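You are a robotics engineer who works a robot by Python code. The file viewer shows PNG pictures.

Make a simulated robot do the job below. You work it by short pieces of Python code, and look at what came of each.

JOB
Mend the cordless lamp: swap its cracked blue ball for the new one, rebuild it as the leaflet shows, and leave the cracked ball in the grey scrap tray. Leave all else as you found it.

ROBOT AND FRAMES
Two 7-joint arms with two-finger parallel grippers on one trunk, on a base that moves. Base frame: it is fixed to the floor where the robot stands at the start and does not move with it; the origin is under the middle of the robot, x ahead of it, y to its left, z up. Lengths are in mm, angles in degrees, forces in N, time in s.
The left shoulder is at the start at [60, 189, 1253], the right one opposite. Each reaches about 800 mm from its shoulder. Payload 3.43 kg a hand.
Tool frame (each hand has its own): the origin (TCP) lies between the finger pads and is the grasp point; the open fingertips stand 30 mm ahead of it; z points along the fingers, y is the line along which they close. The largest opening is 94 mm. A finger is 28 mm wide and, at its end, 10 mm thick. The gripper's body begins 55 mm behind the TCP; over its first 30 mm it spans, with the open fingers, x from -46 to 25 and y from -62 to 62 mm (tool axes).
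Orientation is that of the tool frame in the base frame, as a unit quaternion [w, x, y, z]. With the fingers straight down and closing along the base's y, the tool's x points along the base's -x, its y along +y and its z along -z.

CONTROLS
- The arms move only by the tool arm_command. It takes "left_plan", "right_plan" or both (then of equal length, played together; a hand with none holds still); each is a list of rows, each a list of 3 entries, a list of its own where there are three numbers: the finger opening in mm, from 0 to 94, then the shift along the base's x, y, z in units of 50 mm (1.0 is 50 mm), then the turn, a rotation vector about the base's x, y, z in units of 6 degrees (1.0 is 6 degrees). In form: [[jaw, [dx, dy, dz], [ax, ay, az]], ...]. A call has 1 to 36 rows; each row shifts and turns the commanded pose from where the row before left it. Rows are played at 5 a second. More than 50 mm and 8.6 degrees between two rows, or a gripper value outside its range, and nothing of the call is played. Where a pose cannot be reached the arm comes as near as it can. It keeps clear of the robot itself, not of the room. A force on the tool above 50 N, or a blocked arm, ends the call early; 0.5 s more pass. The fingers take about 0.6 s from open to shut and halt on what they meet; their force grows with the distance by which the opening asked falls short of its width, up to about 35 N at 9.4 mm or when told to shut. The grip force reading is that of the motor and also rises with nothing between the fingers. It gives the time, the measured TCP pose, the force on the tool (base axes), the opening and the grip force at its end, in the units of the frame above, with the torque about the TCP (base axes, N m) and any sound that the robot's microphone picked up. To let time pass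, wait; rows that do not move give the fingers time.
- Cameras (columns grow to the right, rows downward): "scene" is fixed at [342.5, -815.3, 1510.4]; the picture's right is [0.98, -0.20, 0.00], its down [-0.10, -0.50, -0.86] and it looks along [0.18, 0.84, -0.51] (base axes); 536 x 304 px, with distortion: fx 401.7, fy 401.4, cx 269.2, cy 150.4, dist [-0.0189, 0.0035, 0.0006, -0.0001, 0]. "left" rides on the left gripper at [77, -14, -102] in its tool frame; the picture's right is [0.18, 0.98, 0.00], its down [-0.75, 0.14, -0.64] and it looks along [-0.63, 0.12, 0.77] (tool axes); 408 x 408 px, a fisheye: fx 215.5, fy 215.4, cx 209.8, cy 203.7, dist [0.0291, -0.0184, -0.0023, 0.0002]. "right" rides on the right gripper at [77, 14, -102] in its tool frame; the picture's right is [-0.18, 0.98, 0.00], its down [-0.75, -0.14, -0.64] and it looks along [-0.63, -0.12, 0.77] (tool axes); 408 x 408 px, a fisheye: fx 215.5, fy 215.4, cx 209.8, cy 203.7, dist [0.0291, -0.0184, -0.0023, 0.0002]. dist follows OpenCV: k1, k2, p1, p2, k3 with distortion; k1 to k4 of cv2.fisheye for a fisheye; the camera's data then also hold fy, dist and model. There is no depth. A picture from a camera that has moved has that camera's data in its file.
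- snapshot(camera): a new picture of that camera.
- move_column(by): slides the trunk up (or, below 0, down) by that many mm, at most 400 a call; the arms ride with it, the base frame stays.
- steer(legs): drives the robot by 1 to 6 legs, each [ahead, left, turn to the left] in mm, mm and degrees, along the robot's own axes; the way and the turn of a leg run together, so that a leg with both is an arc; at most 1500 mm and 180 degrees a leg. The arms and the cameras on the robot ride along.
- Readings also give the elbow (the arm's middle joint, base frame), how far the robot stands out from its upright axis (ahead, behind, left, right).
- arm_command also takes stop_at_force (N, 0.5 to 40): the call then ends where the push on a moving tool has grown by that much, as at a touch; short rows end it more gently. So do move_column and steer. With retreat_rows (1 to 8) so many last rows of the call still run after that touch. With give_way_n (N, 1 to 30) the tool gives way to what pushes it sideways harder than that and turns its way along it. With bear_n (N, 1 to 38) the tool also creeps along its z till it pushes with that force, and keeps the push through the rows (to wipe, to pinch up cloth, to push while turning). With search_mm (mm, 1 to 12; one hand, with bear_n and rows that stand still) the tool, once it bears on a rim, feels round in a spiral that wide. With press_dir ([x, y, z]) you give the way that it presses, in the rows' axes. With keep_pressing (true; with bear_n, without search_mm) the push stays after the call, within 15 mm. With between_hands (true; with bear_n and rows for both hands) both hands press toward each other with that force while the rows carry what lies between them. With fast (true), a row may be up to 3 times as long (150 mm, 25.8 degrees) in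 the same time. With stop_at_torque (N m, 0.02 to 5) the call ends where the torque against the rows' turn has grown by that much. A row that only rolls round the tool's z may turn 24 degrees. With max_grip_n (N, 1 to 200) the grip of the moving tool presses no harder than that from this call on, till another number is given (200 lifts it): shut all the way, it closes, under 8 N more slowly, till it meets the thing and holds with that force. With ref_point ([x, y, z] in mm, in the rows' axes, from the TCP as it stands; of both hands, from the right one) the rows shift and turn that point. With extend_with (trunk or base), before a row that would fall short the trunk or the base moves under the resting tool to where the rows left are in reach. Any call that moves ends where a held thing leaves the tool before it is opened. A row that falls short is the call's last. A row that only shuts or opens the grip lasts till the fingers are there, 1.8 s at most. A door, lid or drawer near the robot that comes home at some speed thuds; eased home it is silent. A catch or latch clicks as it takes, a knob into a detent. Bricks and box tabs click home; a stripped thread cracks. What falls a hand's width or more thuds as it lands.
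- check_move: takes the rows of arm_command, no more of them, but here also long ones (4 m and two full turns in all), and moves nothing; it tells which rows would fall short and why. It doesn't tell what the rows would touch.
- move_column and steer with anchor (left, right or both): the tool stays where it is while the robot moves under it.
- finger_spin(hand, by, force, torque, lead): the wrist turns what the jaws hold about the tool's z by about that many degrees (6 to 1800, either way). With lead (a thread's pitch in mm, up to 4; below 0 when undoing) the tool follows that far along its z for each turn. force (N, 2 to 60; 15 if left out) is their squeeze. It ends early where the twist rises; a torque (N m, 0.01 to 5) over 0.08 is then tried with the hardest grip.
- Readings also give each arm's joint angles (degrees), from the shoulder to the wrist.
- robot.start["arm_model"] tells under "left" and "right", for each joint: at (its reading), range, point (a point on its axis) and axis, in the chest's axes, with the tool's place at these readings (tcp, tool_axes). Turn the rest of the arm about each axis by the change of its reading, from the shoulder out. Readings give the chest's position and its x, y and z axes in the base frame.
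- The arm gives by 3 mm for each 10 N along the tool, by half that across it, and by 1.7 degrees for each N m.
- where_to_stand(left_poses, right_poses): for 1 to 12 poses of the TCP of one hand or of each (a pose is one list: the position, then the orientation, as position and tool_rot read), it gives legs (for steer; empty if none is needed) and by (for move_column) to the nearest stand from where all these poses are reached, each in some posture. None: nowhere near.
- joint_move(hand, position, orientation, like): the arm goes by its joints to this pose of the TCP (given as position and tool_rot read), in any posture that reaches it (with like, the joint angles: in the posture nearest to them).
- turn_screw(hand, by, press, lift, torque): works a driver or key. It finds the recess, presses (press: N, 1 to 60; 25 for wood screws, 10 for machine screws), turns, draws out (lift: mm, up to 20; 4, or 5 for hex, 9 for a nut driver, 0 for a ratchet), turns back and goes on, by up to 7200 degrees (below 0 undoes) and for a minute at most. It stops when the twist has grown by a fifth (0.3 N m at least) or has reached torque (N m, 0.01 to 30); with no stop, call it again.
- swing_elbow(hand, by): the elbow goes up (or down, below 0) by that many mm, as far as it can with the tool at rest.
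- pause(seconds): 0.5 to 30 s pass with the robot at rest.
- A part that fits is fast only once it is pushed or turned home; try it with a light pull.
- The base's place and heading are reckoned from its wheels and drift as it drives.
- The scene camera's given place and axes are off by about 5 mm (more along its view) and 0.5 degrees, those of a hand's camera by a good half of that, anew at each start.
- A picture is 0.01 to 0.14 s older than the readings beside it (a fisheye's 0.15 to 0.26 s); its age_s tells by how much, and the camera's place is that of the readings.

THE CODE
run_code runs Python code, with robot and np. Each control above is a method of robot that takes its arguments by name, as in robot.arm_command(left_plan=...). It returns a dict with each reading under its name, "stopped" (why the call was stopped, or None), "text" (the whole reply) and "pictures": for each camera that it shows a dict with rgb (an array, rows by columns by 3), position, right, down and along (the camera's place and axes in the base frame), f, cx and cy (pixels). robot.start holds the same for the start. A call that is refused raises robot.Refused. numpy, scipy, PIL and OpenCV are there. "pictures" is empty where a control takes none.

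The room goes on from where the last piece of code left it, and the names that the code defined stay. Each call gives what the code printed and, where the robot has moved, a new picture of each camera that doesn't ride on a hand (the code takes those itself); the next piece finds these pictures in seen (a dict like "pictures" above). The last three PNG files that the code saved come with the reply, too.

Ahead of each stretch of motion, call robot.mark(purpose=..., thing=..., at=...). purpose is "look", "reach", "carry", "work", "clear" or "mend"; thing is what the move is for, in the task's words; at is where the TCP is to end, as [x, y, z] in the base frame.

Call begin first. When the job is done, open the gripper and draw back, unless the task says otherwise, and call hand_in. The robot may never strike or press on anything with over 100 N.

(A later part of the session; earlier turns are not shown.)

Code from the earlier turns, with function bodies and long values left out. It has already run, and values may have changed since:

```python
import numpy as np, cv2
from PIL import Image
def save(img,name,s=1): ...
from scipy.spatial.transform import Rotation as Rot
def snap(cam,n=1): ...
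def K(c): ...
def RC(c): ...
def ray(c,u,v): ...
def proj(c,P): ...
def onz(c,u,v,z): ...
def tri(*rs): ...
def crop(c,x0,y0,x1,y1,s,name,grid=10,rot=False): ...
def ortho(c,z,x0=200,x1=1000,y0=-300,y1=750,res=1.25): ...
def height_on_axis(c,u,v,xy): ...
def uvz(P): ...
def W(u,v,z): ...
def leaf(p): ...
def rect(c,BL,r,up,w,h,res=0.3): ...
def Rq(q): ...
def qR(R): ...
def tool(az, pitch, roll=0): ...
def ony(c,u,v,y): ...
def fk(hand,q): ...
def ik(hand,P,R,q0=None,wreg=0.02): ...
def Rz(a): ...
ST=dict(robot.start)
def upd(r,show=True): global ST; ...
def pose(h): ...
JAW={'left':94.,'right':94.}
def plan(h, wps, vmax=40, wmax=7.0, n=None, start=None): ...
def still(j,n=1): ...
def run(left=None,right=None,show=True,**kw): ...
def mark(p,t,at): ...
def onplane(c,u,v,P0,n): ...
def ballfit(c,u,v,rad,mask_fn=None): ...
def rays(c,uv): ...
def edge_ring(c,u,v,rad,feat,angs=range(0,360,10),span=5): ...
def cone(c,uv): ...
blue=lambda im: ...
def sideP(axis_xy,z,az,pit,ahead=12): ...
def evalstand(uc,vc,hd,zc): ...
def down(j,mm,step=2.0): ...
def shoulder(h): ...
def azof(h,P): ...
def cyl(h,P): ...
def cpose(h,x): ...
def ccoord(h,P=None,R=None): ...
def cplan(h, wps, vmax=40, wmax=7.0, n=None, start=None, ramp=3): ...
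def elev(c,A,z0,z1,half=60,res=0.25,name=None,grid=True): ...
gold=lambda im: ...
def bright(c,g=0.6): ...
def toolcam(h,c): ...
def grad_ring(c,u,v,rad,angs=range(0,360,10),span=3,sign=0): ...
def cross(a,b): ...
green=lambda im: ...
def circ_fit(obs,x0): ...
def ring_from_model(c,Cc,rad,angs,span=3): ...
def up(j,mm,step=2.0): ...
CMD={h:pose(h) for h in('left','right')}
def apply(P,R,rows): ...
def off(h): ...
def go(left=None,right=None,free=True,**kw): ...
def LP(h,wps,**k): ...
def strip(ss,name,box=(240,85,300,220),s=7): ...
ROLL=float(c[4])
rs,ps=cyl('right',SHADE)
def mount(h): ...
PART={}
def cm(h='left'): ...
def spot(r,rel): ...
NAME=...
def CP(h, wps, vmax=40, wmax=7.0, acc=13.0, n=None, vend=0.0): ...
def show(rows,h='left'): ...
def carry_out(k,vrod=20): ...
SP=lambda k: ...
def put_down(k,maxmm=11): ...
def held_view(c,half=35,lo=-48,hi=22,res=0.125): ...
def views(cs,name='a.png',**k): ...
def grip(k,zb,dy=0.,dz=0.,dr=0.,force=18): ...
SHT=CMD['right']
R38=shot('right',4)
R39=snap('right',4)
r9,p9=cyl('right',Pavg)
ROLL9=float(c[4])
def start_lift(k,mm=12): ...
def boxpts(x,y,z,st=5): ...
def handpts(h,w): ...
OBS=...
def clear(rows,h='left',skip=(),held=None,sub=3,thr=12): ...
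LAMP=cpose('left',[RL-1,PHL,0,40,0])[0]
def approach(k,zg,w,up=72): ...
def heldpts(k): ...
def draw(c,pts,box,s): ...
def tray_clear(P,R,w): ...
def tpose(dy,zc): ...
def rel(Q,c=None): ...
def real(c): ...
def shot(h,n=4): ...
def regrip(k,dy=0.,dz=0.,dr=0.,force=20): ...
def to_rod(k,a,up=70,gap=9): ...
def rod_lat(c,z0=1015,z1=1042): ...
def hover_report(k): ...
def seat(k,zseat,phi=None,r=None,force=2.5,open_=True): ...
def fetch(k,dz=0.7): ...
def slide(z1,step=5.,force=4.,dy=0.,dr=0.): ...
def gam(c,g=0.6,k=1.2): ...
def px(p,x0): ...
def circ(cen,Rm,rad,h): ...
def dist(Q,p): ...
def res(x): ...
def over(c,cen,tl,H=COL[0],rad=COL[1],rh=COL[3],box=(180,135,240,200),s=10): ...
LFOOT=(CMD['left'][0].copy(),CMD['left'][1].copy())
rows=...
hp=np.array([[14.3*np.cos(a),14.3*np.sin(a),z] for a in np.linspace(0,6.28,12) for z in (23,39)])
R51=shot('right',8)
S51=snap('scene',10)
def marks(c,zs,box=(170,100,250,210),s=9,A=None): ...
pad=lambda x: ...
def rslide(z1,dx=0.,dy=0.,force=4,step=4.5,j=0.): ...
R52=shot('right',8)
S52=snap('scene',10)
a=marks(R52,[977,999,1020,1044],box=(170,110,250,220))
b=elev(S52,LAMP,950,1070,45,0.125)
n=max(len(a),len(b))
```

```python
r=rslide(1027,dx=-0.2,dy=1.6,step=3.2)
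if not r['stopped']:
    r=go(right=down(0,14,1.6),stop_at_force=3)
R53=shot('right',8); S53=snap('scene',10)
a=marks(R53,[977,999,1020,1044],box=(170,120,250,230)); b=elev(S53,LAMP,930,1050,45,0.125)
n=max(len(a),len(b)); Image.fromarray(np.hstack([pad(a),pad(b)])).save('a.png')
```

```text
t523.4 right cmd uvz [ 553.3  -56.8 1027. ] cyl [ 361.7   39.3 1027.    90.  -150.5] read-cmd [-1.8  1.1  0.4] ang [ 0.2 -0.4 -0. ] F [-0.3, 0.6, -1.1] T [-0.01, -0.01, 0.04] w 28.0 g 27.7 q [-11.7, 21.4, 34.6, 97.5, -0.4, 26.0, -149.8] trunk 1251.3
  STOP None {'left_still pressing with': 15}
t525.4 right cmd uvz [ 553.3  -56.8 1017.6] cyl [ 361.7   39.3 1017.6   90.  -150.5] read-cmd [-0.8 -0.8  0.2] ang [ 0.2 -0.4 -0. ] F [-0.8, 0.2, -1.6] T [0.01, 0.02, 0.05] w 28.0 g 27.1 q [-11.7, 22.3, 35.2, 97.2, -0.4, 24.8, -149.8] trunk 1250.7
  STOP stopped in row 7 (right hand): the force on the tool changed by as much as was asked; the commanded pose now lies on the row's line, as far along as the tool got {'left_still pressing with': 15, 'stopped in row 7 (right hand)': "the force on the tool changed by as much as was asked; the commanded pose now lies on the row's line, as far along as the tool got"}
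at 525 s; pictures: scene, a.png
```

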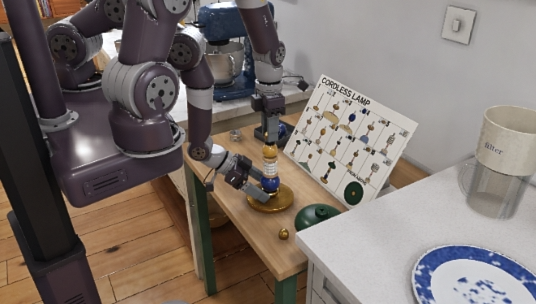

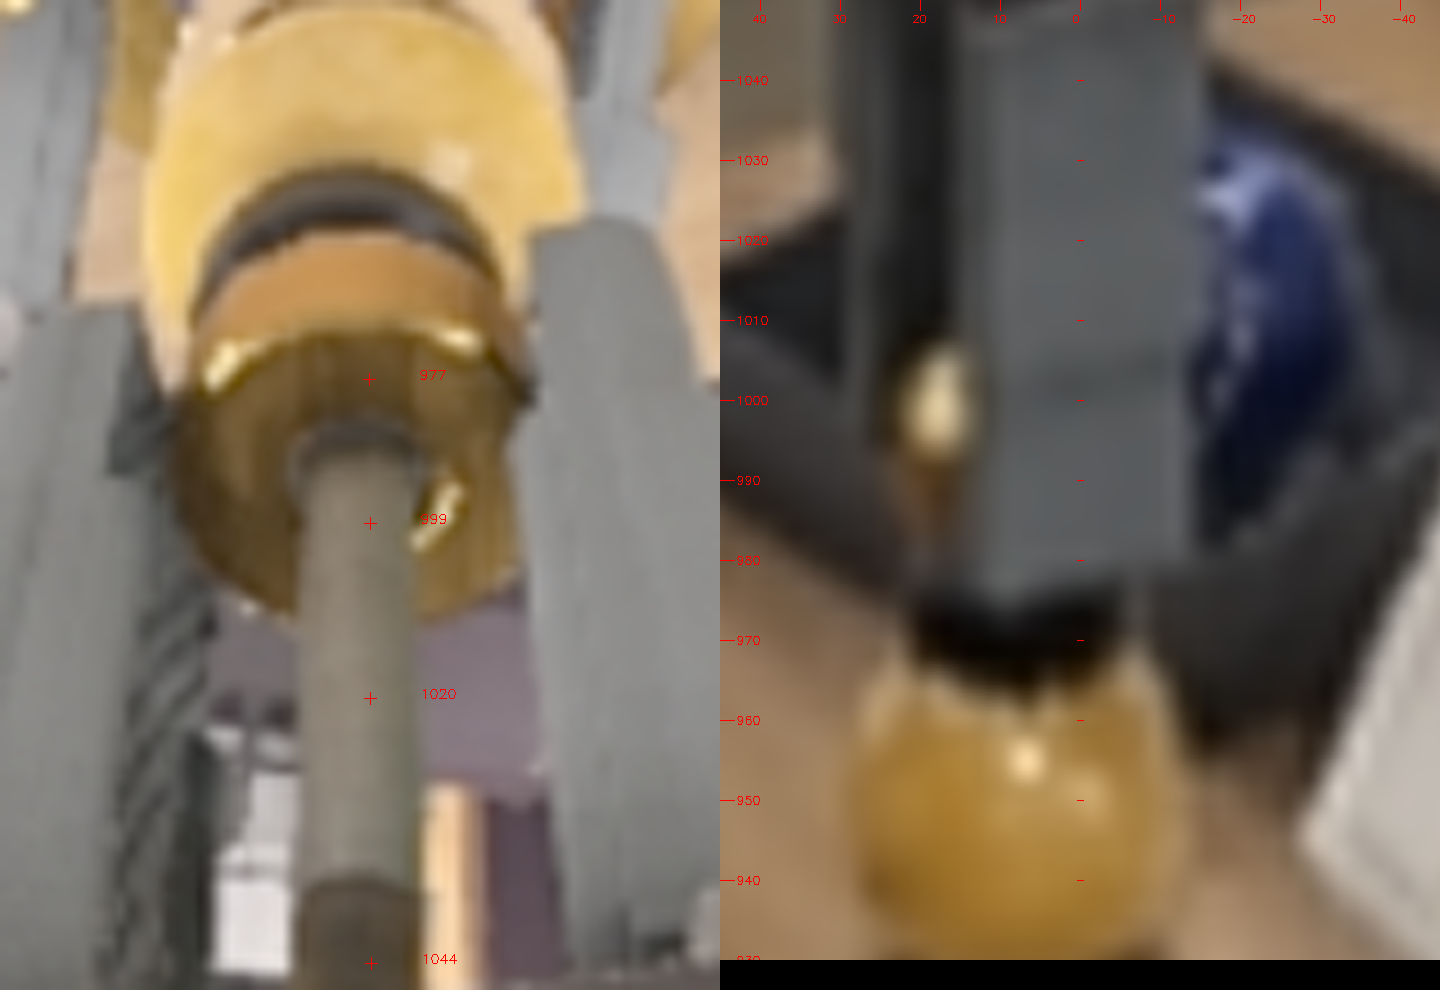

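```python
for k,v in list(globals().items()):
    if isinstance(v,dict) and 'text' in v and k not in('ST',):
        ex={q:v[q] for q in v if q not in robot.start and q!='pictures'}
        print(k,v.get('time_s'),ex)
print({q:ST[q] for q in ST if q not in robot.start})
strip([gam(R38),gam(R39),gam(R53)],'c.png',(180,125,240,200),10)
```

```text
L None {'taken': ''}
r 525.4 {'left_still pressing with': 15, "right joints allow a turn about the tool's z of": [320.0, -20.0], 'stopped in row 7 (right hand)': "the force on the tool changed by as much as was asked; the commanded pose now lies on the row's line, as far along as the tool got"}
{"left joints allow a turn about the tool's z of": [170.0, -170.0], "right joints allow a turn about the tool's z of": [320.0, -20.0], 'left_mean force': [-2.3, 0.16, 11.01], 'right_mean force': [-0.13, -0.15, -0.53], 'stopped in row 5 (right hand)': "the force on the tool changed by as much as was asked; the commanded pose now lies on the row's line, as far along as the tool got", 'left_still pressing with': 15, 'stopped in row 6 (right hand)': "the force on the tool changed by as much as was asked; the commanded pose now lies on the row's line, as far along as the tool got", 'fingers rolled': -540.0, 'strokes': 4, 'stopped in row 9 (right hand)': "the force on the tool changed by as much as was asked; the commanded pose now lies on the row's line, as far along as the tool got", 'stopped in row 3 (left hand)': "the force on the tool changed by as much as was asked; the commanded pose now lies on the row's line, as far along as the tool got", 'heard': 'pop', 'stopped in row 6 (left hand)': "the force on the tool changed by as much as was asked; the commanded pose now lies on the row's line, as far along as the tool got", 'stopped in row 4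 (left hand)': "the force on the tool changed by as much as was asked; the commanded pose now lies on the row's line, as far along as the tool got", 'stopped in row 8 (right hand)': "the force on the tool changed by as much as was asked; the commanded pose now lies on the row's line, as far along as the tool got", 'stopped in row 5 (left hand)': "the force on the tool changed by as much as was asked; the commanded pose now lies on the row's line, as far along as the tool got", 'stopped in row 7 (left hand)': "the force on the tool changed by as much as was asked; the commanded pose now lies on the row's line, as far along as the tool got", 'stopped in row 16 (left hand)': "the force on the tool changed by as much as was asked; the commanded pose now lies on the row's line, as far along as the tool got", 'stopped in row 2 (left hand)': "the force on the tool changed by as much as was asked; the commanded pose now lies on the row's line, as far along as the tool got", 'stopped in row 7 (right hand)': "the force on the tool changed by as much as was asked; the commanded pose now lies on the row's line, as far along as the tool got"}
at 525 s; pictures: c.png
```

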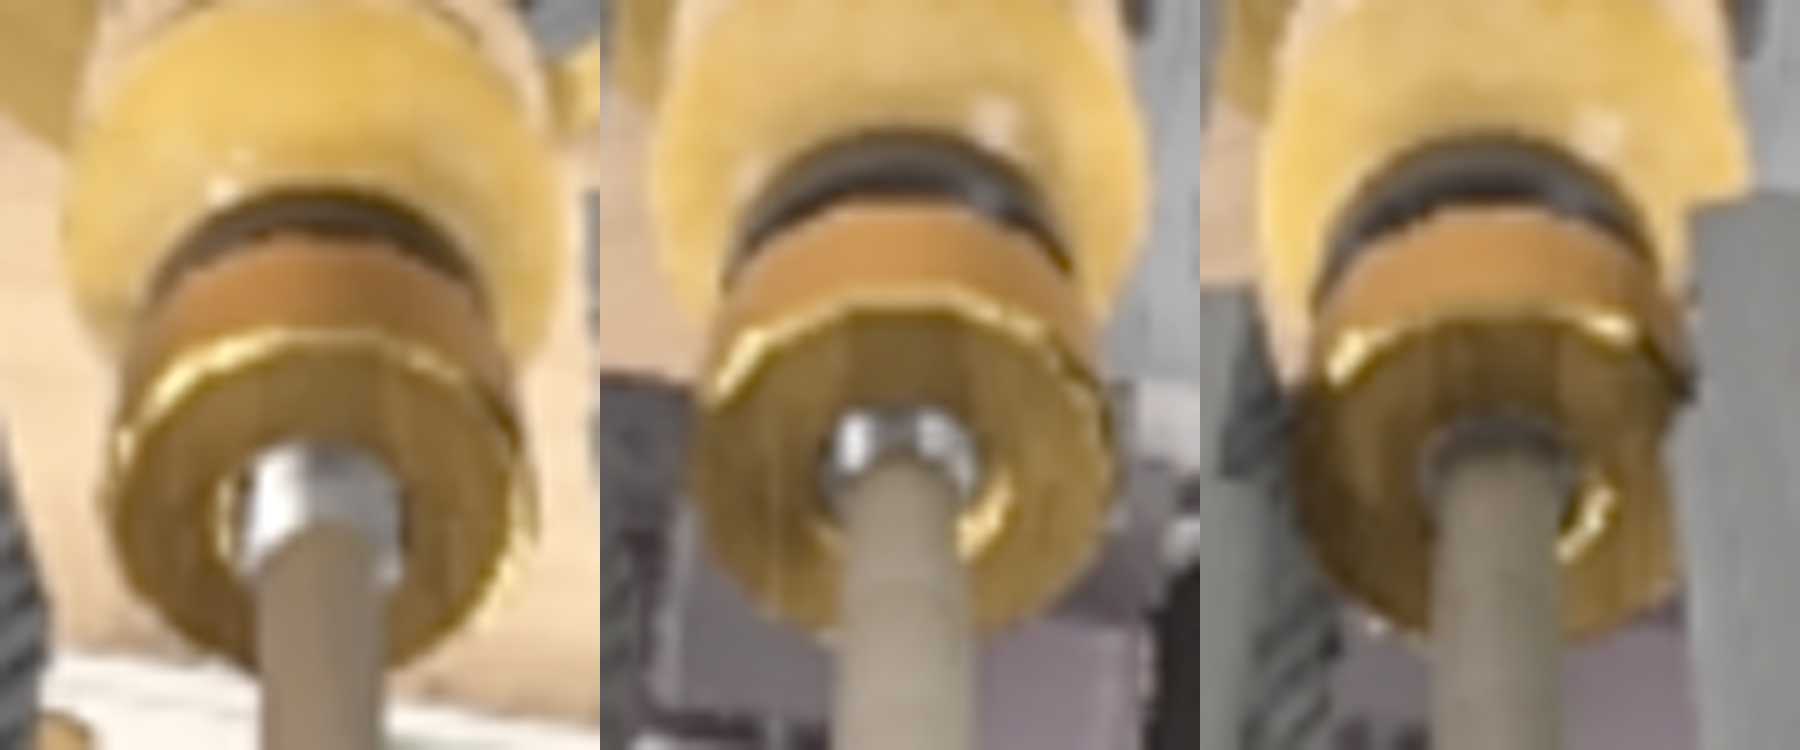

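```python
mark('work','brass collar (screw on)',CMD['right'][0]-np.array([0,0,5]))
def spin(by,**kw):
    r=robot.finger_spin(hand='right',by=by,**kw); upd(r,False)
    P,R=pose('right'); c=ccoord('right',P,R); c0=cm('right')
    print('t',r['time_s'],'stopped',r['stopped'],'cyl',c.round(1),'F',r['right_wrist_force'],'T',r['right_wrist_torque'],'w',r['right_grip_width'],'q',r['right_joint angles'],'LF',r['left_wrist_force'],r['left_wrist_torque'])
    print({q:r[q] for q in r if q not in robot.start and q!='pictures'})
    CMD['right']=cpose('right',[c0[0],c0[1],c[2]-0.3,90,c[4]]); JAW['right']=r['right_grip_width']; return r
r=spin(1050,force=20,lead=1.25)
R54=shot('right',6); L54=shot('left',4)
strip([gam(R38),gam(R39),gam(R54)],'c.png',(180,125,240,200),10)
```

```text
t 581.7 stopped None cyl [ 3.6280e+02  3.9200e+01  1.0158e+03  8.9100e+01 -1.0000e-01] F [1.3, -0.1, 0.1] T [-0.01, 0.0, 0.01] w 44.2 q [-12.0, 22.8, 35.2, 97.2, -2.1, 23.9, 2.5] LF [-3.1, 0.6, 15.0] [0.15, -0.21, 0.07]
{'left_mean force': [-2.24, -0.01, 14.87], 'left_still pressing with': 15, 'right_mean force': [-0.27, -0.2, 0.16], 'fingers rolled': 1050.0, 'strokes': 7}
at 582 s; pictures: scene, c.png
```

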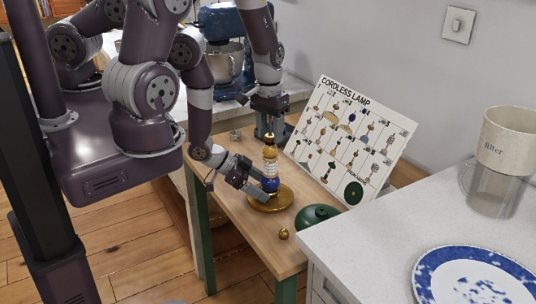

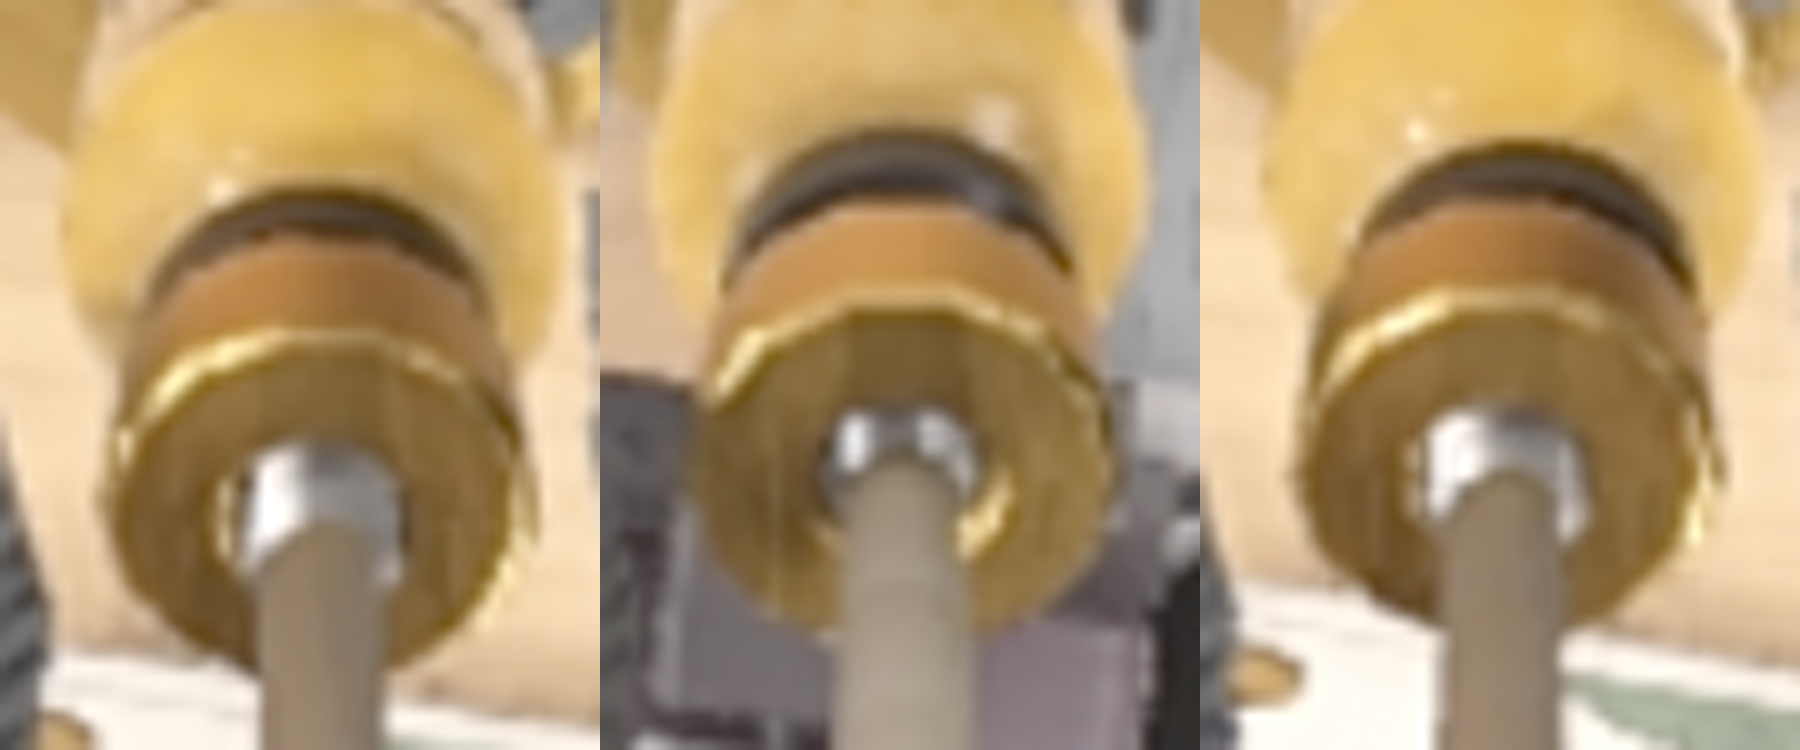

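```python
go(right=down(JAW['right'],2.4,2.4),free=False)
r=spin(900,force=20,torque=0.3,lead=1.25)
R55=shot('right',6); L55=shot('left',4)
strip([gam(R38),gam(R54),gam(R55)],'c.png',(180,125,240,200),10)
```

```text
t582.5 right cmd uvz [ 553.3  -56.8 1013.1] cyl [ 3.6170e+02  3.9300e+01  1.0131e+03  9.0000e+01 -1.0000e-01] read-cmd [-1.   0.4 -0.5] ang [ 0.  -1.1 -0.1] F [0.0, 0.6, -0.9] T [-0.03, 0.01, -0.02] w 44.2 g 0.0 q [-12.1, 23.2, 35.5, 97.1, -2.2, 23.4, 2.6] trunk 1250.8
  STOP None {'left_still pressing with': 15}
t 614.9 stopped the twist at the wrist rose to the torque asked for cyl [ 360.8   39.5 1010.5   88.3  -12. ] F [0.2, 0.1, -0.1] T [0.0, 0.0, 0.0] w 44.4 q [-12.4, 23.3, 35.2, 98.1, -3.2, 21.9, -8.3] LF [-1.6, -0.6, 14.8] [0.15, -0.2, -0.02]
{'left_mean force': [-2.06, -0.02, 15.07], 'left_still pressing with': 15, 'right_mean force': [-0.03, 0.03, -0.26], 'fingers rolled': 397.0, 'strokes': 5}
at 615 s; pictures: scene, c.png
```

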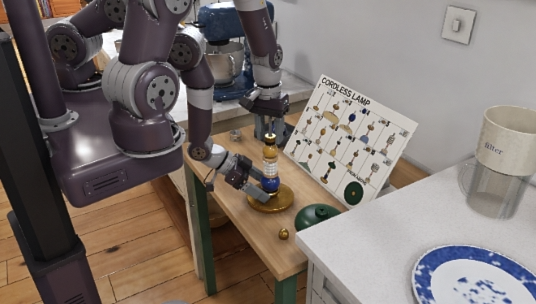

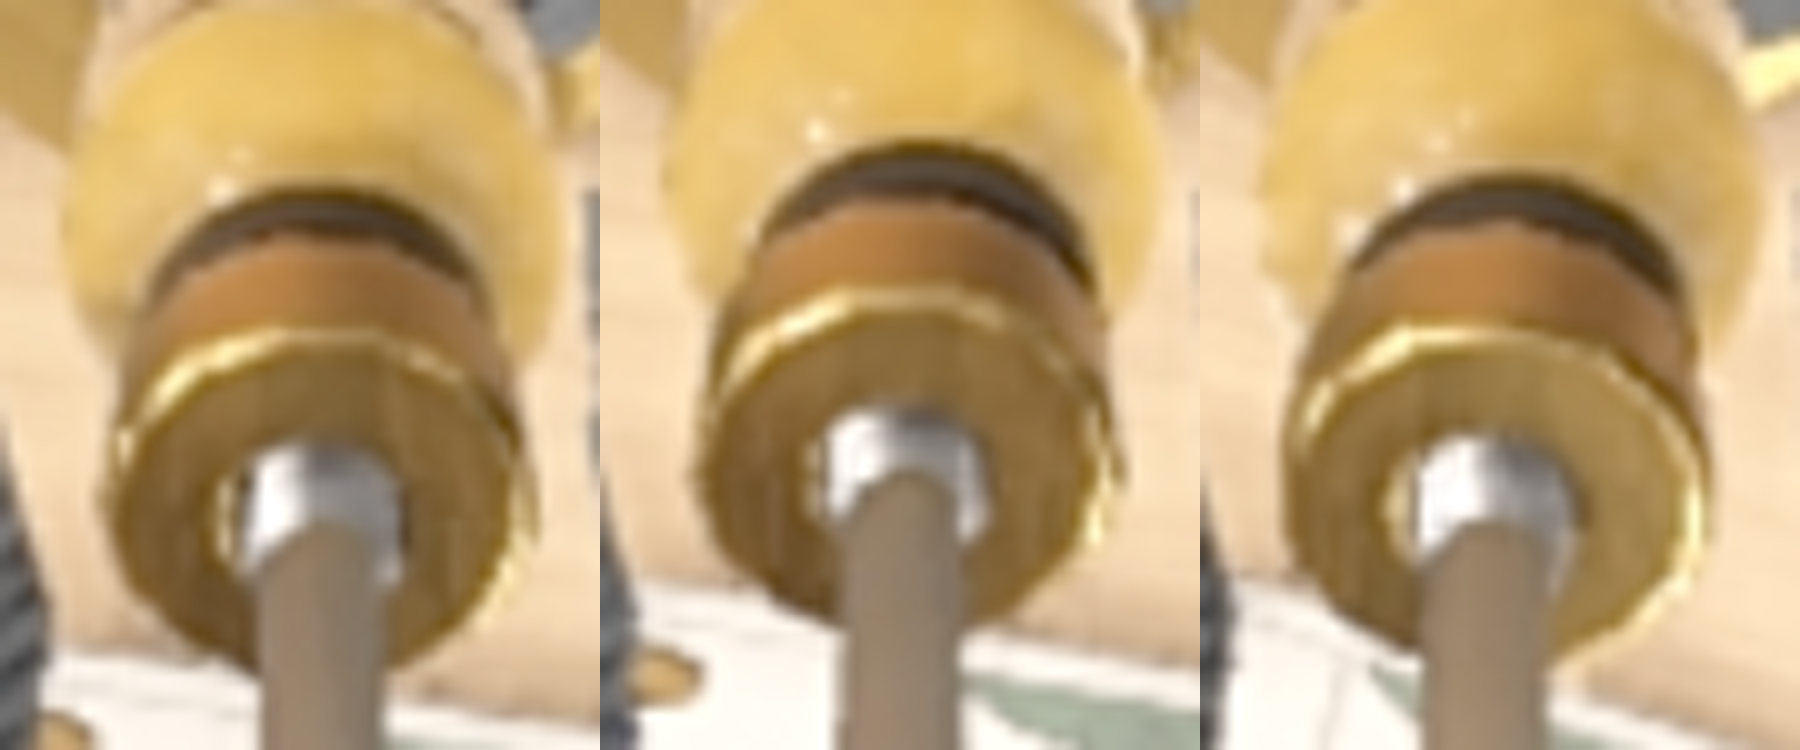

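```python
def rebase_right():
    Pm,Rm=pose('right'); Rc=Rot.from_rotvec(np.radians([0.1,-0.4,0])).inv().as_matrix()@Rm
    P=CMD['right'][0]*0.5+0.5*(Pm-np.array([-1,0.3,0.3])); CMD['right']=(P,Rc); print(cm('right').round(1))
rebase_right()
OBS['collar']=(LAMP,14.3,978,993)
print(ccoord('right',*SHT) if len(SHT)==2 else SHT, rs,ps,ROLL)
c0=cm('right')
rows=CP('right',[(c0[0],c0[1],1125,90,c0[4]-8,46,25),(385,25,1120,90,-70,52,35),(rs,ps,1020,90,-125,52,50),(rs,ps,900,90,ROLL,52,20),(rs,ps,848.2,90,ROLL,52,0,22)],vmax=42,wmax=8.2)
show(rows,'right'); b=clear(rows,'right'); print(max(np.linalg.norm(r_[2])*6 for r_ in rows))
```

```text
[ 361.6   39.3 1010.2   88.7  -12.1]
[ 403.06261323   13.35256386  847.42         90.         -150.66784269] 403.06261323180354 13.352563858243693 -150.6678426897153
22 (362,39.3,1016) (362,39.3,1035) (362,39.3,1065) (362,39.3,1101) (364,37.9,1121) (368,35.6,1124) (372,32.9,1123) (377,29.7,1122) (382,26.9,1118) (386,24.3,1109) (389,22.1,1095) (393,20.0,1077) (396,17.8,1059) (399,15.9,1039) (401,14.4,1015) (403,13.5,985) (403,13.4,949) (403,13.4,921) (403,13.4,896) (403,13.4,872) (403,13.4,854) (403,13.4,848)
tight: {('finger', 'shade'): (-8.8, 22), ('finger', 'ring'): (7.9, 1), ('finger', 'collar'): (6.6, 1), ('body', 'rod'): (6.2, 1)}
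7.968440347648304
at 615 s; pictures: none, as the robot has not moved
```

```python
mark('clear','brass collar',cpose('right',[c0[0],c0[1],1120,90,0])[0])
mark('reach','green shade',SHT[0])
r=go(right=rows)
JAW['left']=75.
ok=fetch(10); print(ok)
```

```text
t619.9 right cmd uvz [ 620.  -220.   848.2] cyl [ 403.1   13.4  848.2   90.  -150.7] read-cmd [-0.1  2.2 -0.5] ang [ 0.2 -0.  -0.2] F [0.3, -0.7, -0.6] T [0.05, 0.04, 0.0] w 51.2 g 0.1 q [14.4, 56.7, 33.8, 72.6, 0.8, 16.9, -151.1] trunk 1251.5
  STOP None {'left_still pressing with': 15}
17 (433,-12.8,831) (421,-12.8,845) (405,-12.8,864) (392,-10.7,882) (395,-5.9,884) (401,-1.6,885) (409,2.6,886) (421,7.8,885) (433,13.1,885) (445,18.3,885) (456,23.5,885) (468,28.4,885) (477,32.7,883) (482,34.8,860) (482,34.8,836) (482,34.8,817) (482,34.8,810)
tight: {('finger', 'foot'): (-0.0, 1), ('finger', 10): (6.7, 16), ('finger', 'ball'): (8.3, 1), ('finger', 'table'): (2.1, 17)}
TOO TIGHT
False
at 620 s; pictures: scene
```

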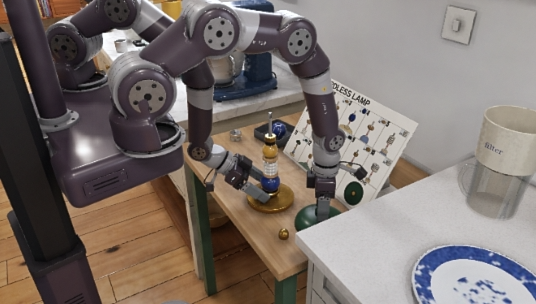

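```python
t=ccoord('left',*PART[10]['table']); j=PART[10]['w']+15
mark('reach',NAME[10],PART[10]['table'][0])
rows=CP('left',[(437,-12.85,850,40,0,75,10,14),(389,-12.8,886,40,0,75,26,24),(399,-1.8,886,40,0,j,25),(t[0],t[1],t[2]+75,40,0,j,30),(t[0],t[1],t[2]+1.5,40,0,j,0,24)],vmax=42)
show(rows); b=clear(rows)
go(left=rows); c=shot('left'); PART[10]['back']=c; views([PART[10]['rod'],PART[10]['free'],c])
```

```text
18 (437,-12.8,832) (436,-12.8,847) (425,-12.8,859) (406,-12.8,873) (392,-10.1,886) (396,-5.4,886) (401,-1.2,886) (410,3.0,886) (422,8.2,886) (434,13.5,885) (445,18.6,885) (457,23.7,885) (468,28.6,885) (477,32.8,882) (482,34.8,860) (482,34.8,836) (482,34.8,817) (482,34.8,811)
tight: {('finger', 'foot'): (0.4, 1), ('finger', 10): (6.7, 17), ('finger', 'ball'): (8.3, 1), ('finger', 'table'): (2.9, 18)}
t624.6 left cmd uvz [608.5 324.  811.1] cyl [482.   34.8 811.1  40.    0. ] read-cmd [-2.5 -1.6  1.7] ang [ 0.  -0.1 -0.1] F [-0.7, -0.1, -0.3] T [0.0, 0.01, 0.02] w 57.5 g 0.1 q [7.0, 66.4, 49.9, 60.8, -0.2, -47.4, 0.1] trunk 1250.6
at 625 s; pictures: scene, a.png
```

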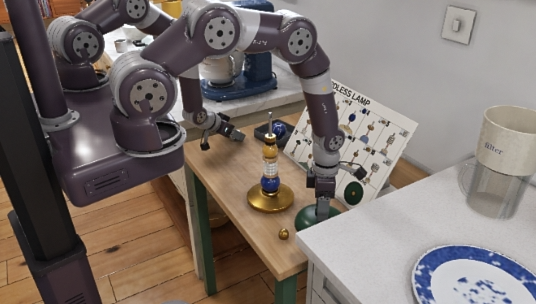

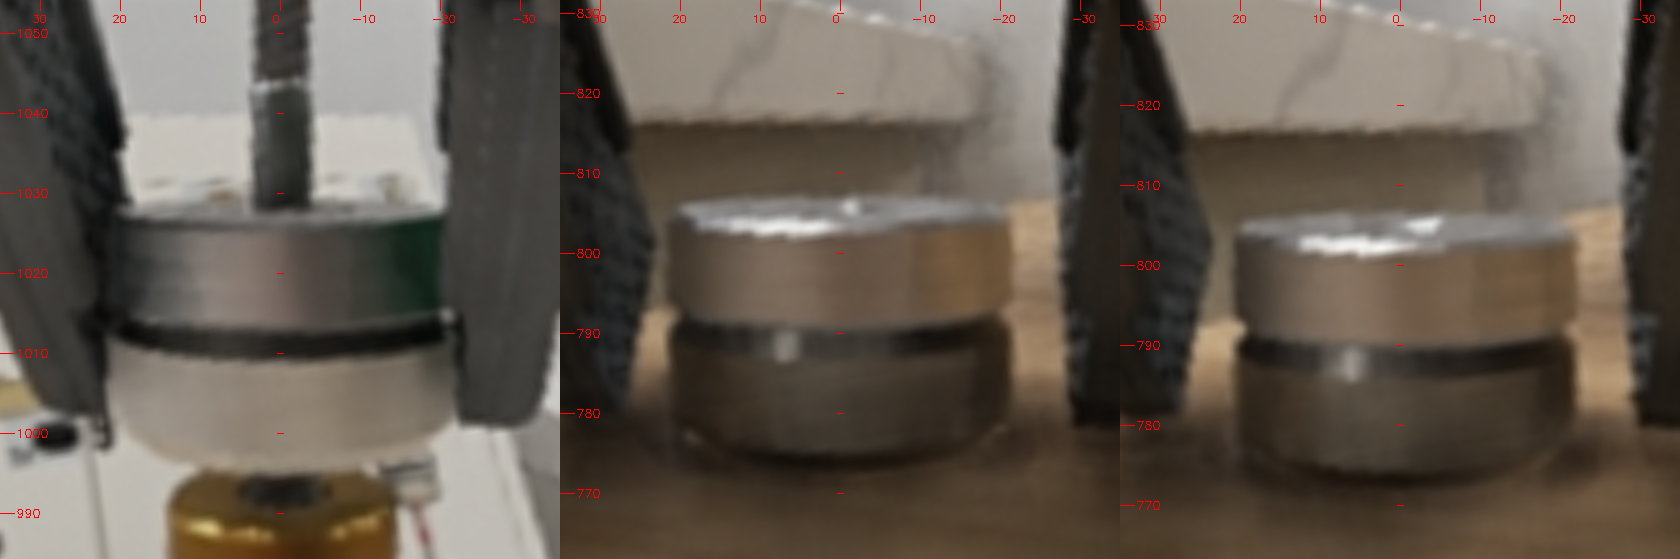

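```python
regrip(10,dy=-0.6,dz=-0.8,force=30)
print(PART[10]['dz'])
views([PART[10]['rod'],PART[10]['held'],PART[10]['again']],'b.png')
OBS.pop(10)
rows=to_rod(10,15,gap=8); show(rows); b=clear(rows,held=heldpts(10))
if min(v[0] for q,v in b.items() if q[1]!='table')>5:
    go(left=rows); c=hover_report(10)
```

```text
t625.9 left cmd uvz [608.7 323.4 810.3] cyl [482.   34.7 810.3  40.   -0. ] read-cmd [-0.7 -0.2  0.5] ang [ 0.  -0.1 -0.1] F [-0.28, -0.16, 0.23] T [0.02, 0.03, -0.01] w 41.8 g 27.4 q [6.9, 66.6, 49.7, 60.7, -0.1, -47.1, 0.0] trunk 1250.6
32.799999999999955
17 (482,34.7,816) (482,34.7,835) (482,34.4,865) (480,32.1,897) (478,28.4,922) (475,24.6,948) (473,20.7,973) (470,16.9,999) (467,13.0,1024) (465,9.1,1050) (462,5.2,1076) (460,1.1,1098) (457,-3.8,1110) (456,-8.3,1113) (455,-11.3,1114) (454,-12.8,1107) (454,-12.8,1101)
tight: {('finger', 'table'): (4.2, 1), ('held', 'table'): (2.2, 1)}
t630.3 left cmd uvz [ 541.9  -48.5 1100.8] cyl [ 454.2  -12.8 1100.8   40.    -0. ] read-cmd [-0.7 -0.6  2.1] ang [0.1 0.  0.3] F [0.5, -0.4, -0.8] T [0.0, 0.03, -0.01] w 41.8 g 27.5 q [-40.9, 6.3, 47.2, 105.5, 0.8, -29.1, -0.5] trunk 1250.2
rod lateral,width (np.float64(1.75), np.float64(13.1)) real r,phi [453.54 -12.91] z 1102.2
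at 630 s; pictures: scene, b.png, a.png
```

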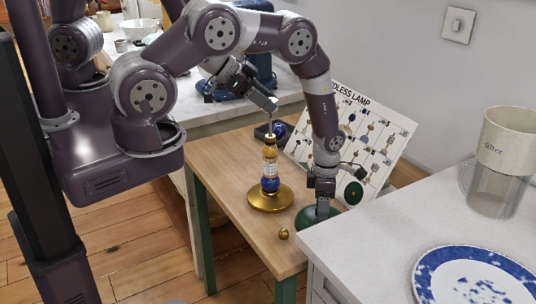

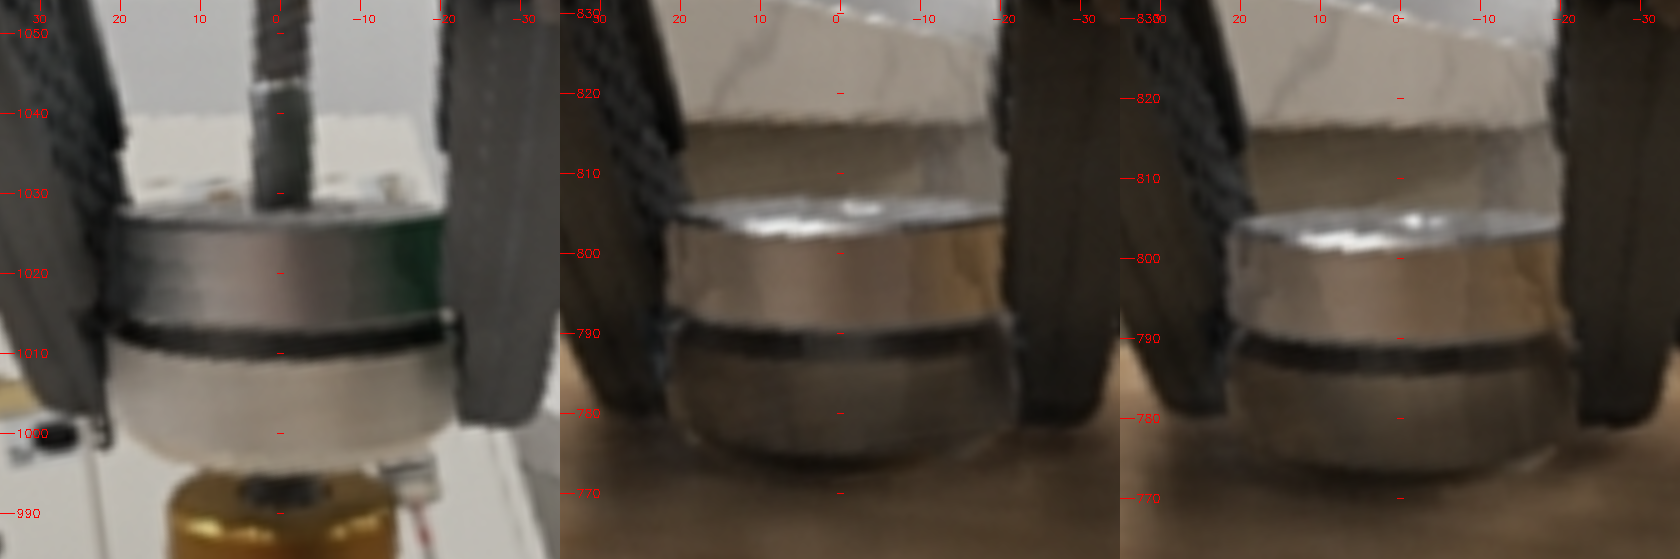

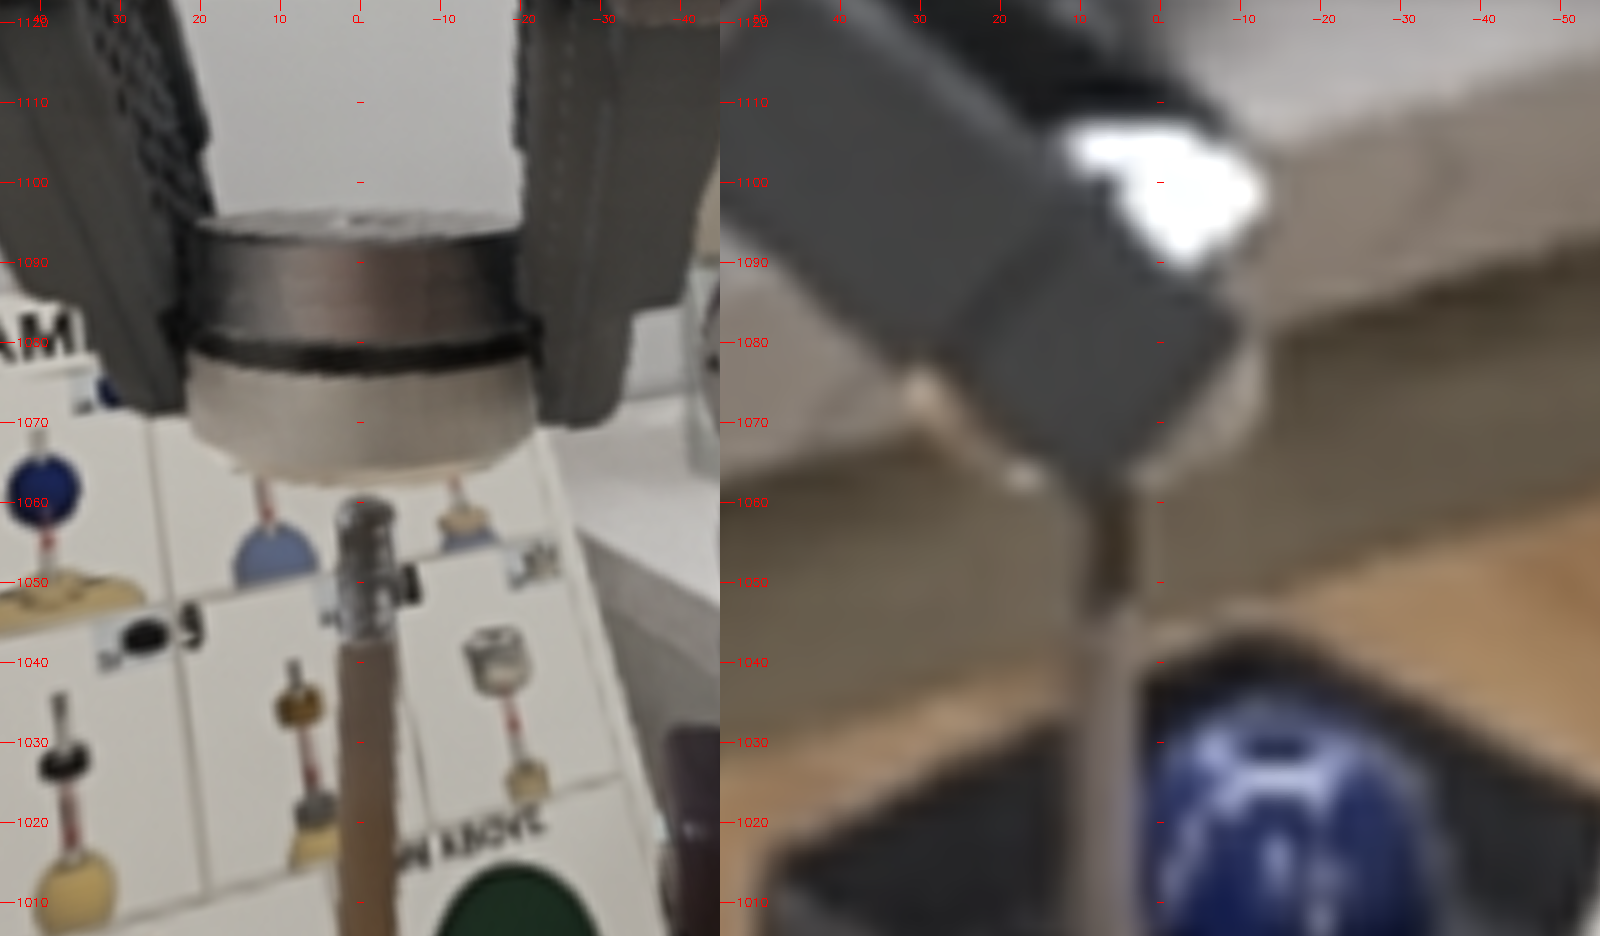

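```python
S=snap('scene',24); PART[10]['hoverS']=S
im=np.asarray(S['rgb'],float)
np.set_printoptions(linewidth=220,suppress=True)
g=im.mean(2)
print('cols',list(range(258,283)))
for y in range(104,126): print(y,g[y,258:283].round().astype(int))
crop(S,255,95,287,130,28,'a.png',False)
print(proj(S,[[LAMP[0],LAMP[1],z] for z in (1030,1050,1060,1070,1080,1097)]).round(2))
```

```text
cols [258, 259, 260, 261, 262, 263, 264, 265, 266, 267, 268, 269, 270, 271, 272, 273, 274, 275, 276, 277, 278, 279, 280, 281, 282]
104 [ 67  68  67  67  67  66  58  57  58  64  67  66  66  67  69  71  71  88 120 128 121 120 122 123 121]
105 [ 68  66  66  67  67  59  56  60  65  67  67  66  68  68  68  69  68  67  82 112 114 105  92  81  67]
106 [ 95  68  63  65  60  58  60  64  68  68  68  67  68  68  67  68  67  62  69 110  90  67  63  62  62]
107 [119  95  71  82  61  56  62  68  68  67  68  67  69  68  67  66  63  66 101 137  86  66  67  69  70]
108 [117 119 119 149 108  66  64  68  68  68  68  67  67  67  66  64  63  93 130 146  88  71  74  75  75]
109 [121 126 129 142 129  95  69  65  68  68  67  66  66  66  64  64  87 121 136 135  88  75  76  77  79]
110 [118 111 100  94 111 103  83  67  63  66  66  66  65  63  65  84 111 125 136 109  81  78  78  80  81]
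111 [ 80  73  68  67  81 100 107  93  76  64  64  65  64  64  83 105 121 119 110  92  85  83  83  83  84]
112 [ 66  69  72  74  76  84  95 114 144 106  71  62  62  86 121 118 102  98  95  91  89  87  85  86  86]
113 [ 68  72  75  78  80  85  91  95 102  99  85  63  54  65  97  94  93  94  95  91  89  89  86  86  87]
114 [74 76 79 82 85 90 93 95 97 98 98 78 50 63 95 92 92 93 95 93 93 92 91 89 89]
115 [85 87 88 90 91 93 94 96 99 99 98 79 51 60 96 94 93 94 95 94 94 93 90 87 86]
116 [ 89  92  93  94  95  96  94  96  98  99  96  76  49  62  97  96  95  95  96  94  91  90  89  92 101]
117 [ 94  95  97  97  96  96  95  97  98  99  96  71  55  68  97  96  95  94  97  96  92 105 117 128 130]
118 [ 93  93  94  93  93  95  95  97  99 100 100  77  79 108  97  99 102 104 118 123 120 123 127 130 130]
119 [ 93  93  94  94  94  95  96  97  97  97  94  94 103 116 119 129 119  94  73  68  74  89 106 124 127]
120 [ 95  94  94  94  92  93  95  96  96  98  93  87  99 116 101  79  61  42  31  33  43  47  61  91 117]
121 [ 94  93  92  91  94 100 108 108 111 107  96  88 102 102  47  34  34  32  32  40  45  46  46  53  64]
122 [ 94  95 102 112 130 131 125 118 113 105  96  91 105 103  38  31  35  49  69  90  79  72  57  54  51]
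123 [118 123 127 131 133 132 124 106  80  57  67  89 106 104  39  47  73 119 111  94  91  91  98  91  75]
124 [130 129 129 130 111  89  73  58  45  43  61  89 106 104  48  83 112 168 133  79  67  77 133 143 115]
125 [128 131 120  95  57  44  40  41  41  42  58  88 107 109  62  77  85 117 162 187 193 193 183 124  85]
[[272.51 123.5 ]
 [272.55 116.68]
 [272.56 113.22]
 [272.58 109.72]
 [272.59 106.2 ]
 [272.62 100.12]]
at 630 s; pictures: a.png
```

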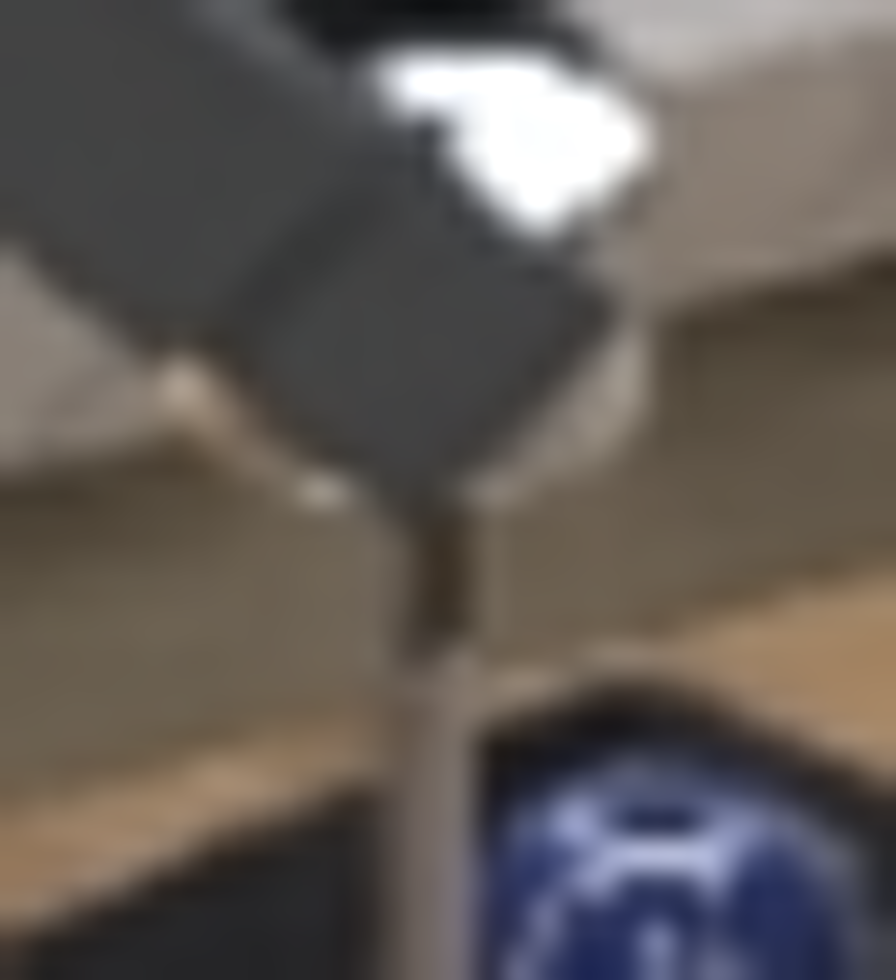

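```python
print(np.round(cyl('left',real(PART[10]['rod'])),2))
print(np.asarray(PART[8]['hoverS']['rgb'],float).mean(2)[[115,116,123,124,125],266:275].round())
c0=cm(); d=Rz(c0[1])@np.array([1.6,-0.3,0])
rows=down(0,4,4)+down(0,14,2.4)
rows[0][1][0]=float(d[0]/50); rows[0][1][1]=float(d[1]/50)
r=go(left=rows,stop_at_force=3.5,free=False)
c=hover_report(10)
```

```text
[455.53 -12.93]
[[100.  99.  94.  79.  64.  77.  97.  96.  97.]
 [101. 101.  95.  79.  64.  79.  99.  98.  98.]
 [ 81.  55.  69.  91.  95.  93.  37.  48.  74.]
 [ 41.  39.  68.  93.  97.  93.  47.  83. 113.]
 [ 37.  39.  68.  92.  94.  97.  61.  77.  85.]]
t632.0 left cmd uvz [ 543.2  -49.6 1082.8] cyl [ 455.8  -12.8 1082.8   40.    -0. ] read-cmd [-1.3 -0.9  1.2] ang [0.1 0.  0.1] F [0.6, -0.1, 0.1] T [-0.01, -0.03, 0.06] w 41.8 g 27.3 q [-41.1, 9.1, 48.7, 103.8, 1.1, -31.7, -0.6] trunk 1250.2
rod lateral,width (np.float64(1.9), np.float64(11.4)) real r,phi [454.29 -12.98] z 1083.9
at 632 s; pictures: scene, a.png
```

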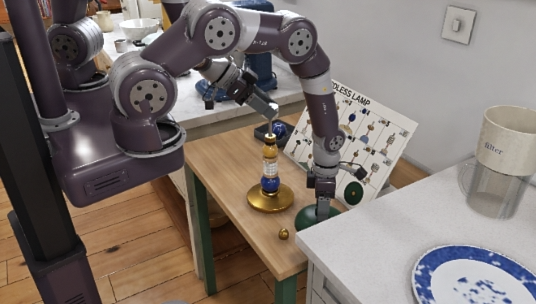

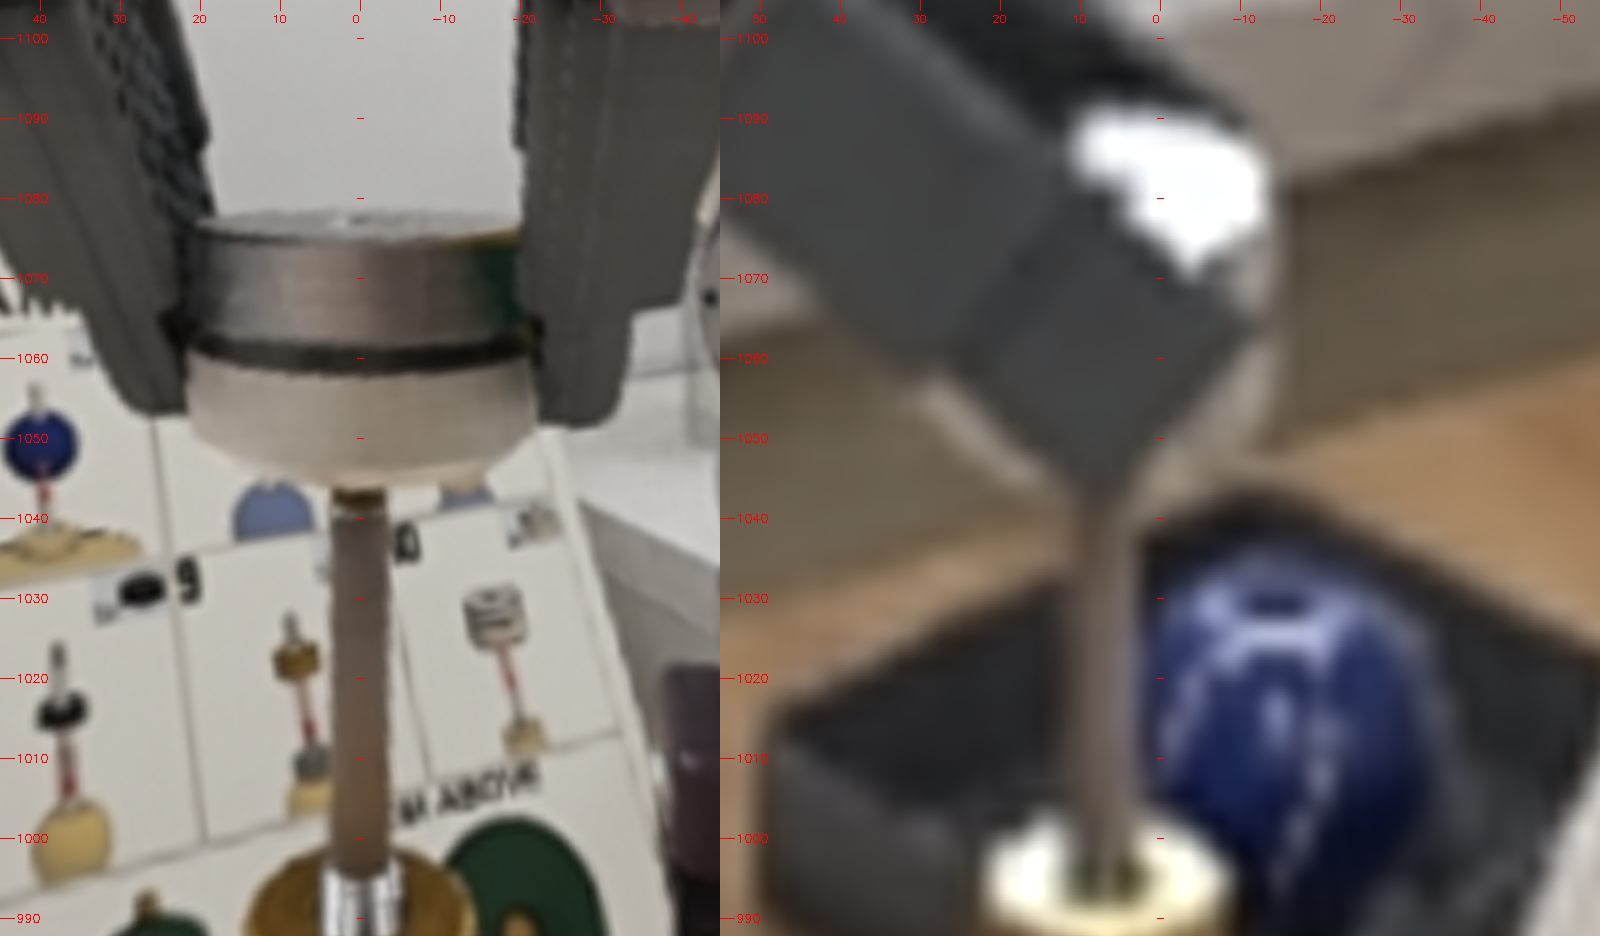

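```python
r=slide(1042,force=5,dy=0.2)
if not r['stopped']:
    r=go(left=down(0,12,1.7),stop_at_force=4,free=False)
c=shot('left',5); PART[10]['touch']=c; views([PART[10]['rod'],c])
```

```text
t634.2 left cmd uvz [ 543.3  -49.4 1042. ] cyl [ 455.8  -12.8 1042.    40.    -0. ] read-cmd [-1.1 -0.9  2.3] ang [ 0.  -0.1  0.2] F [1.2, -0.4, -0.1] T [0.0, -0.04, 0.02] w 41.8 g 27.5 q [-41.0, 15.6, 52.0, 99.8, 0.9, -37.6, -0.4] trunk 1250.2
t636.3 left cmd uvz [ 543.3  -49.4 1030. ] cyl [ 455.8  -12.8 1030.    40.    -0. ] read-cmd [-1.4 -0.5  2.4] ang [ 0.  -0.1  0.1] F [2.3, 0.5, 1.1] T [0.03, -0.1, 0.02] w 41.8 g 27.1 q [-41.0, 17.5, 52.8, 98.5, 0.9, -39.0, -0.4] trunk 1250.2
at 636 s; pictures: scene, a.png
```

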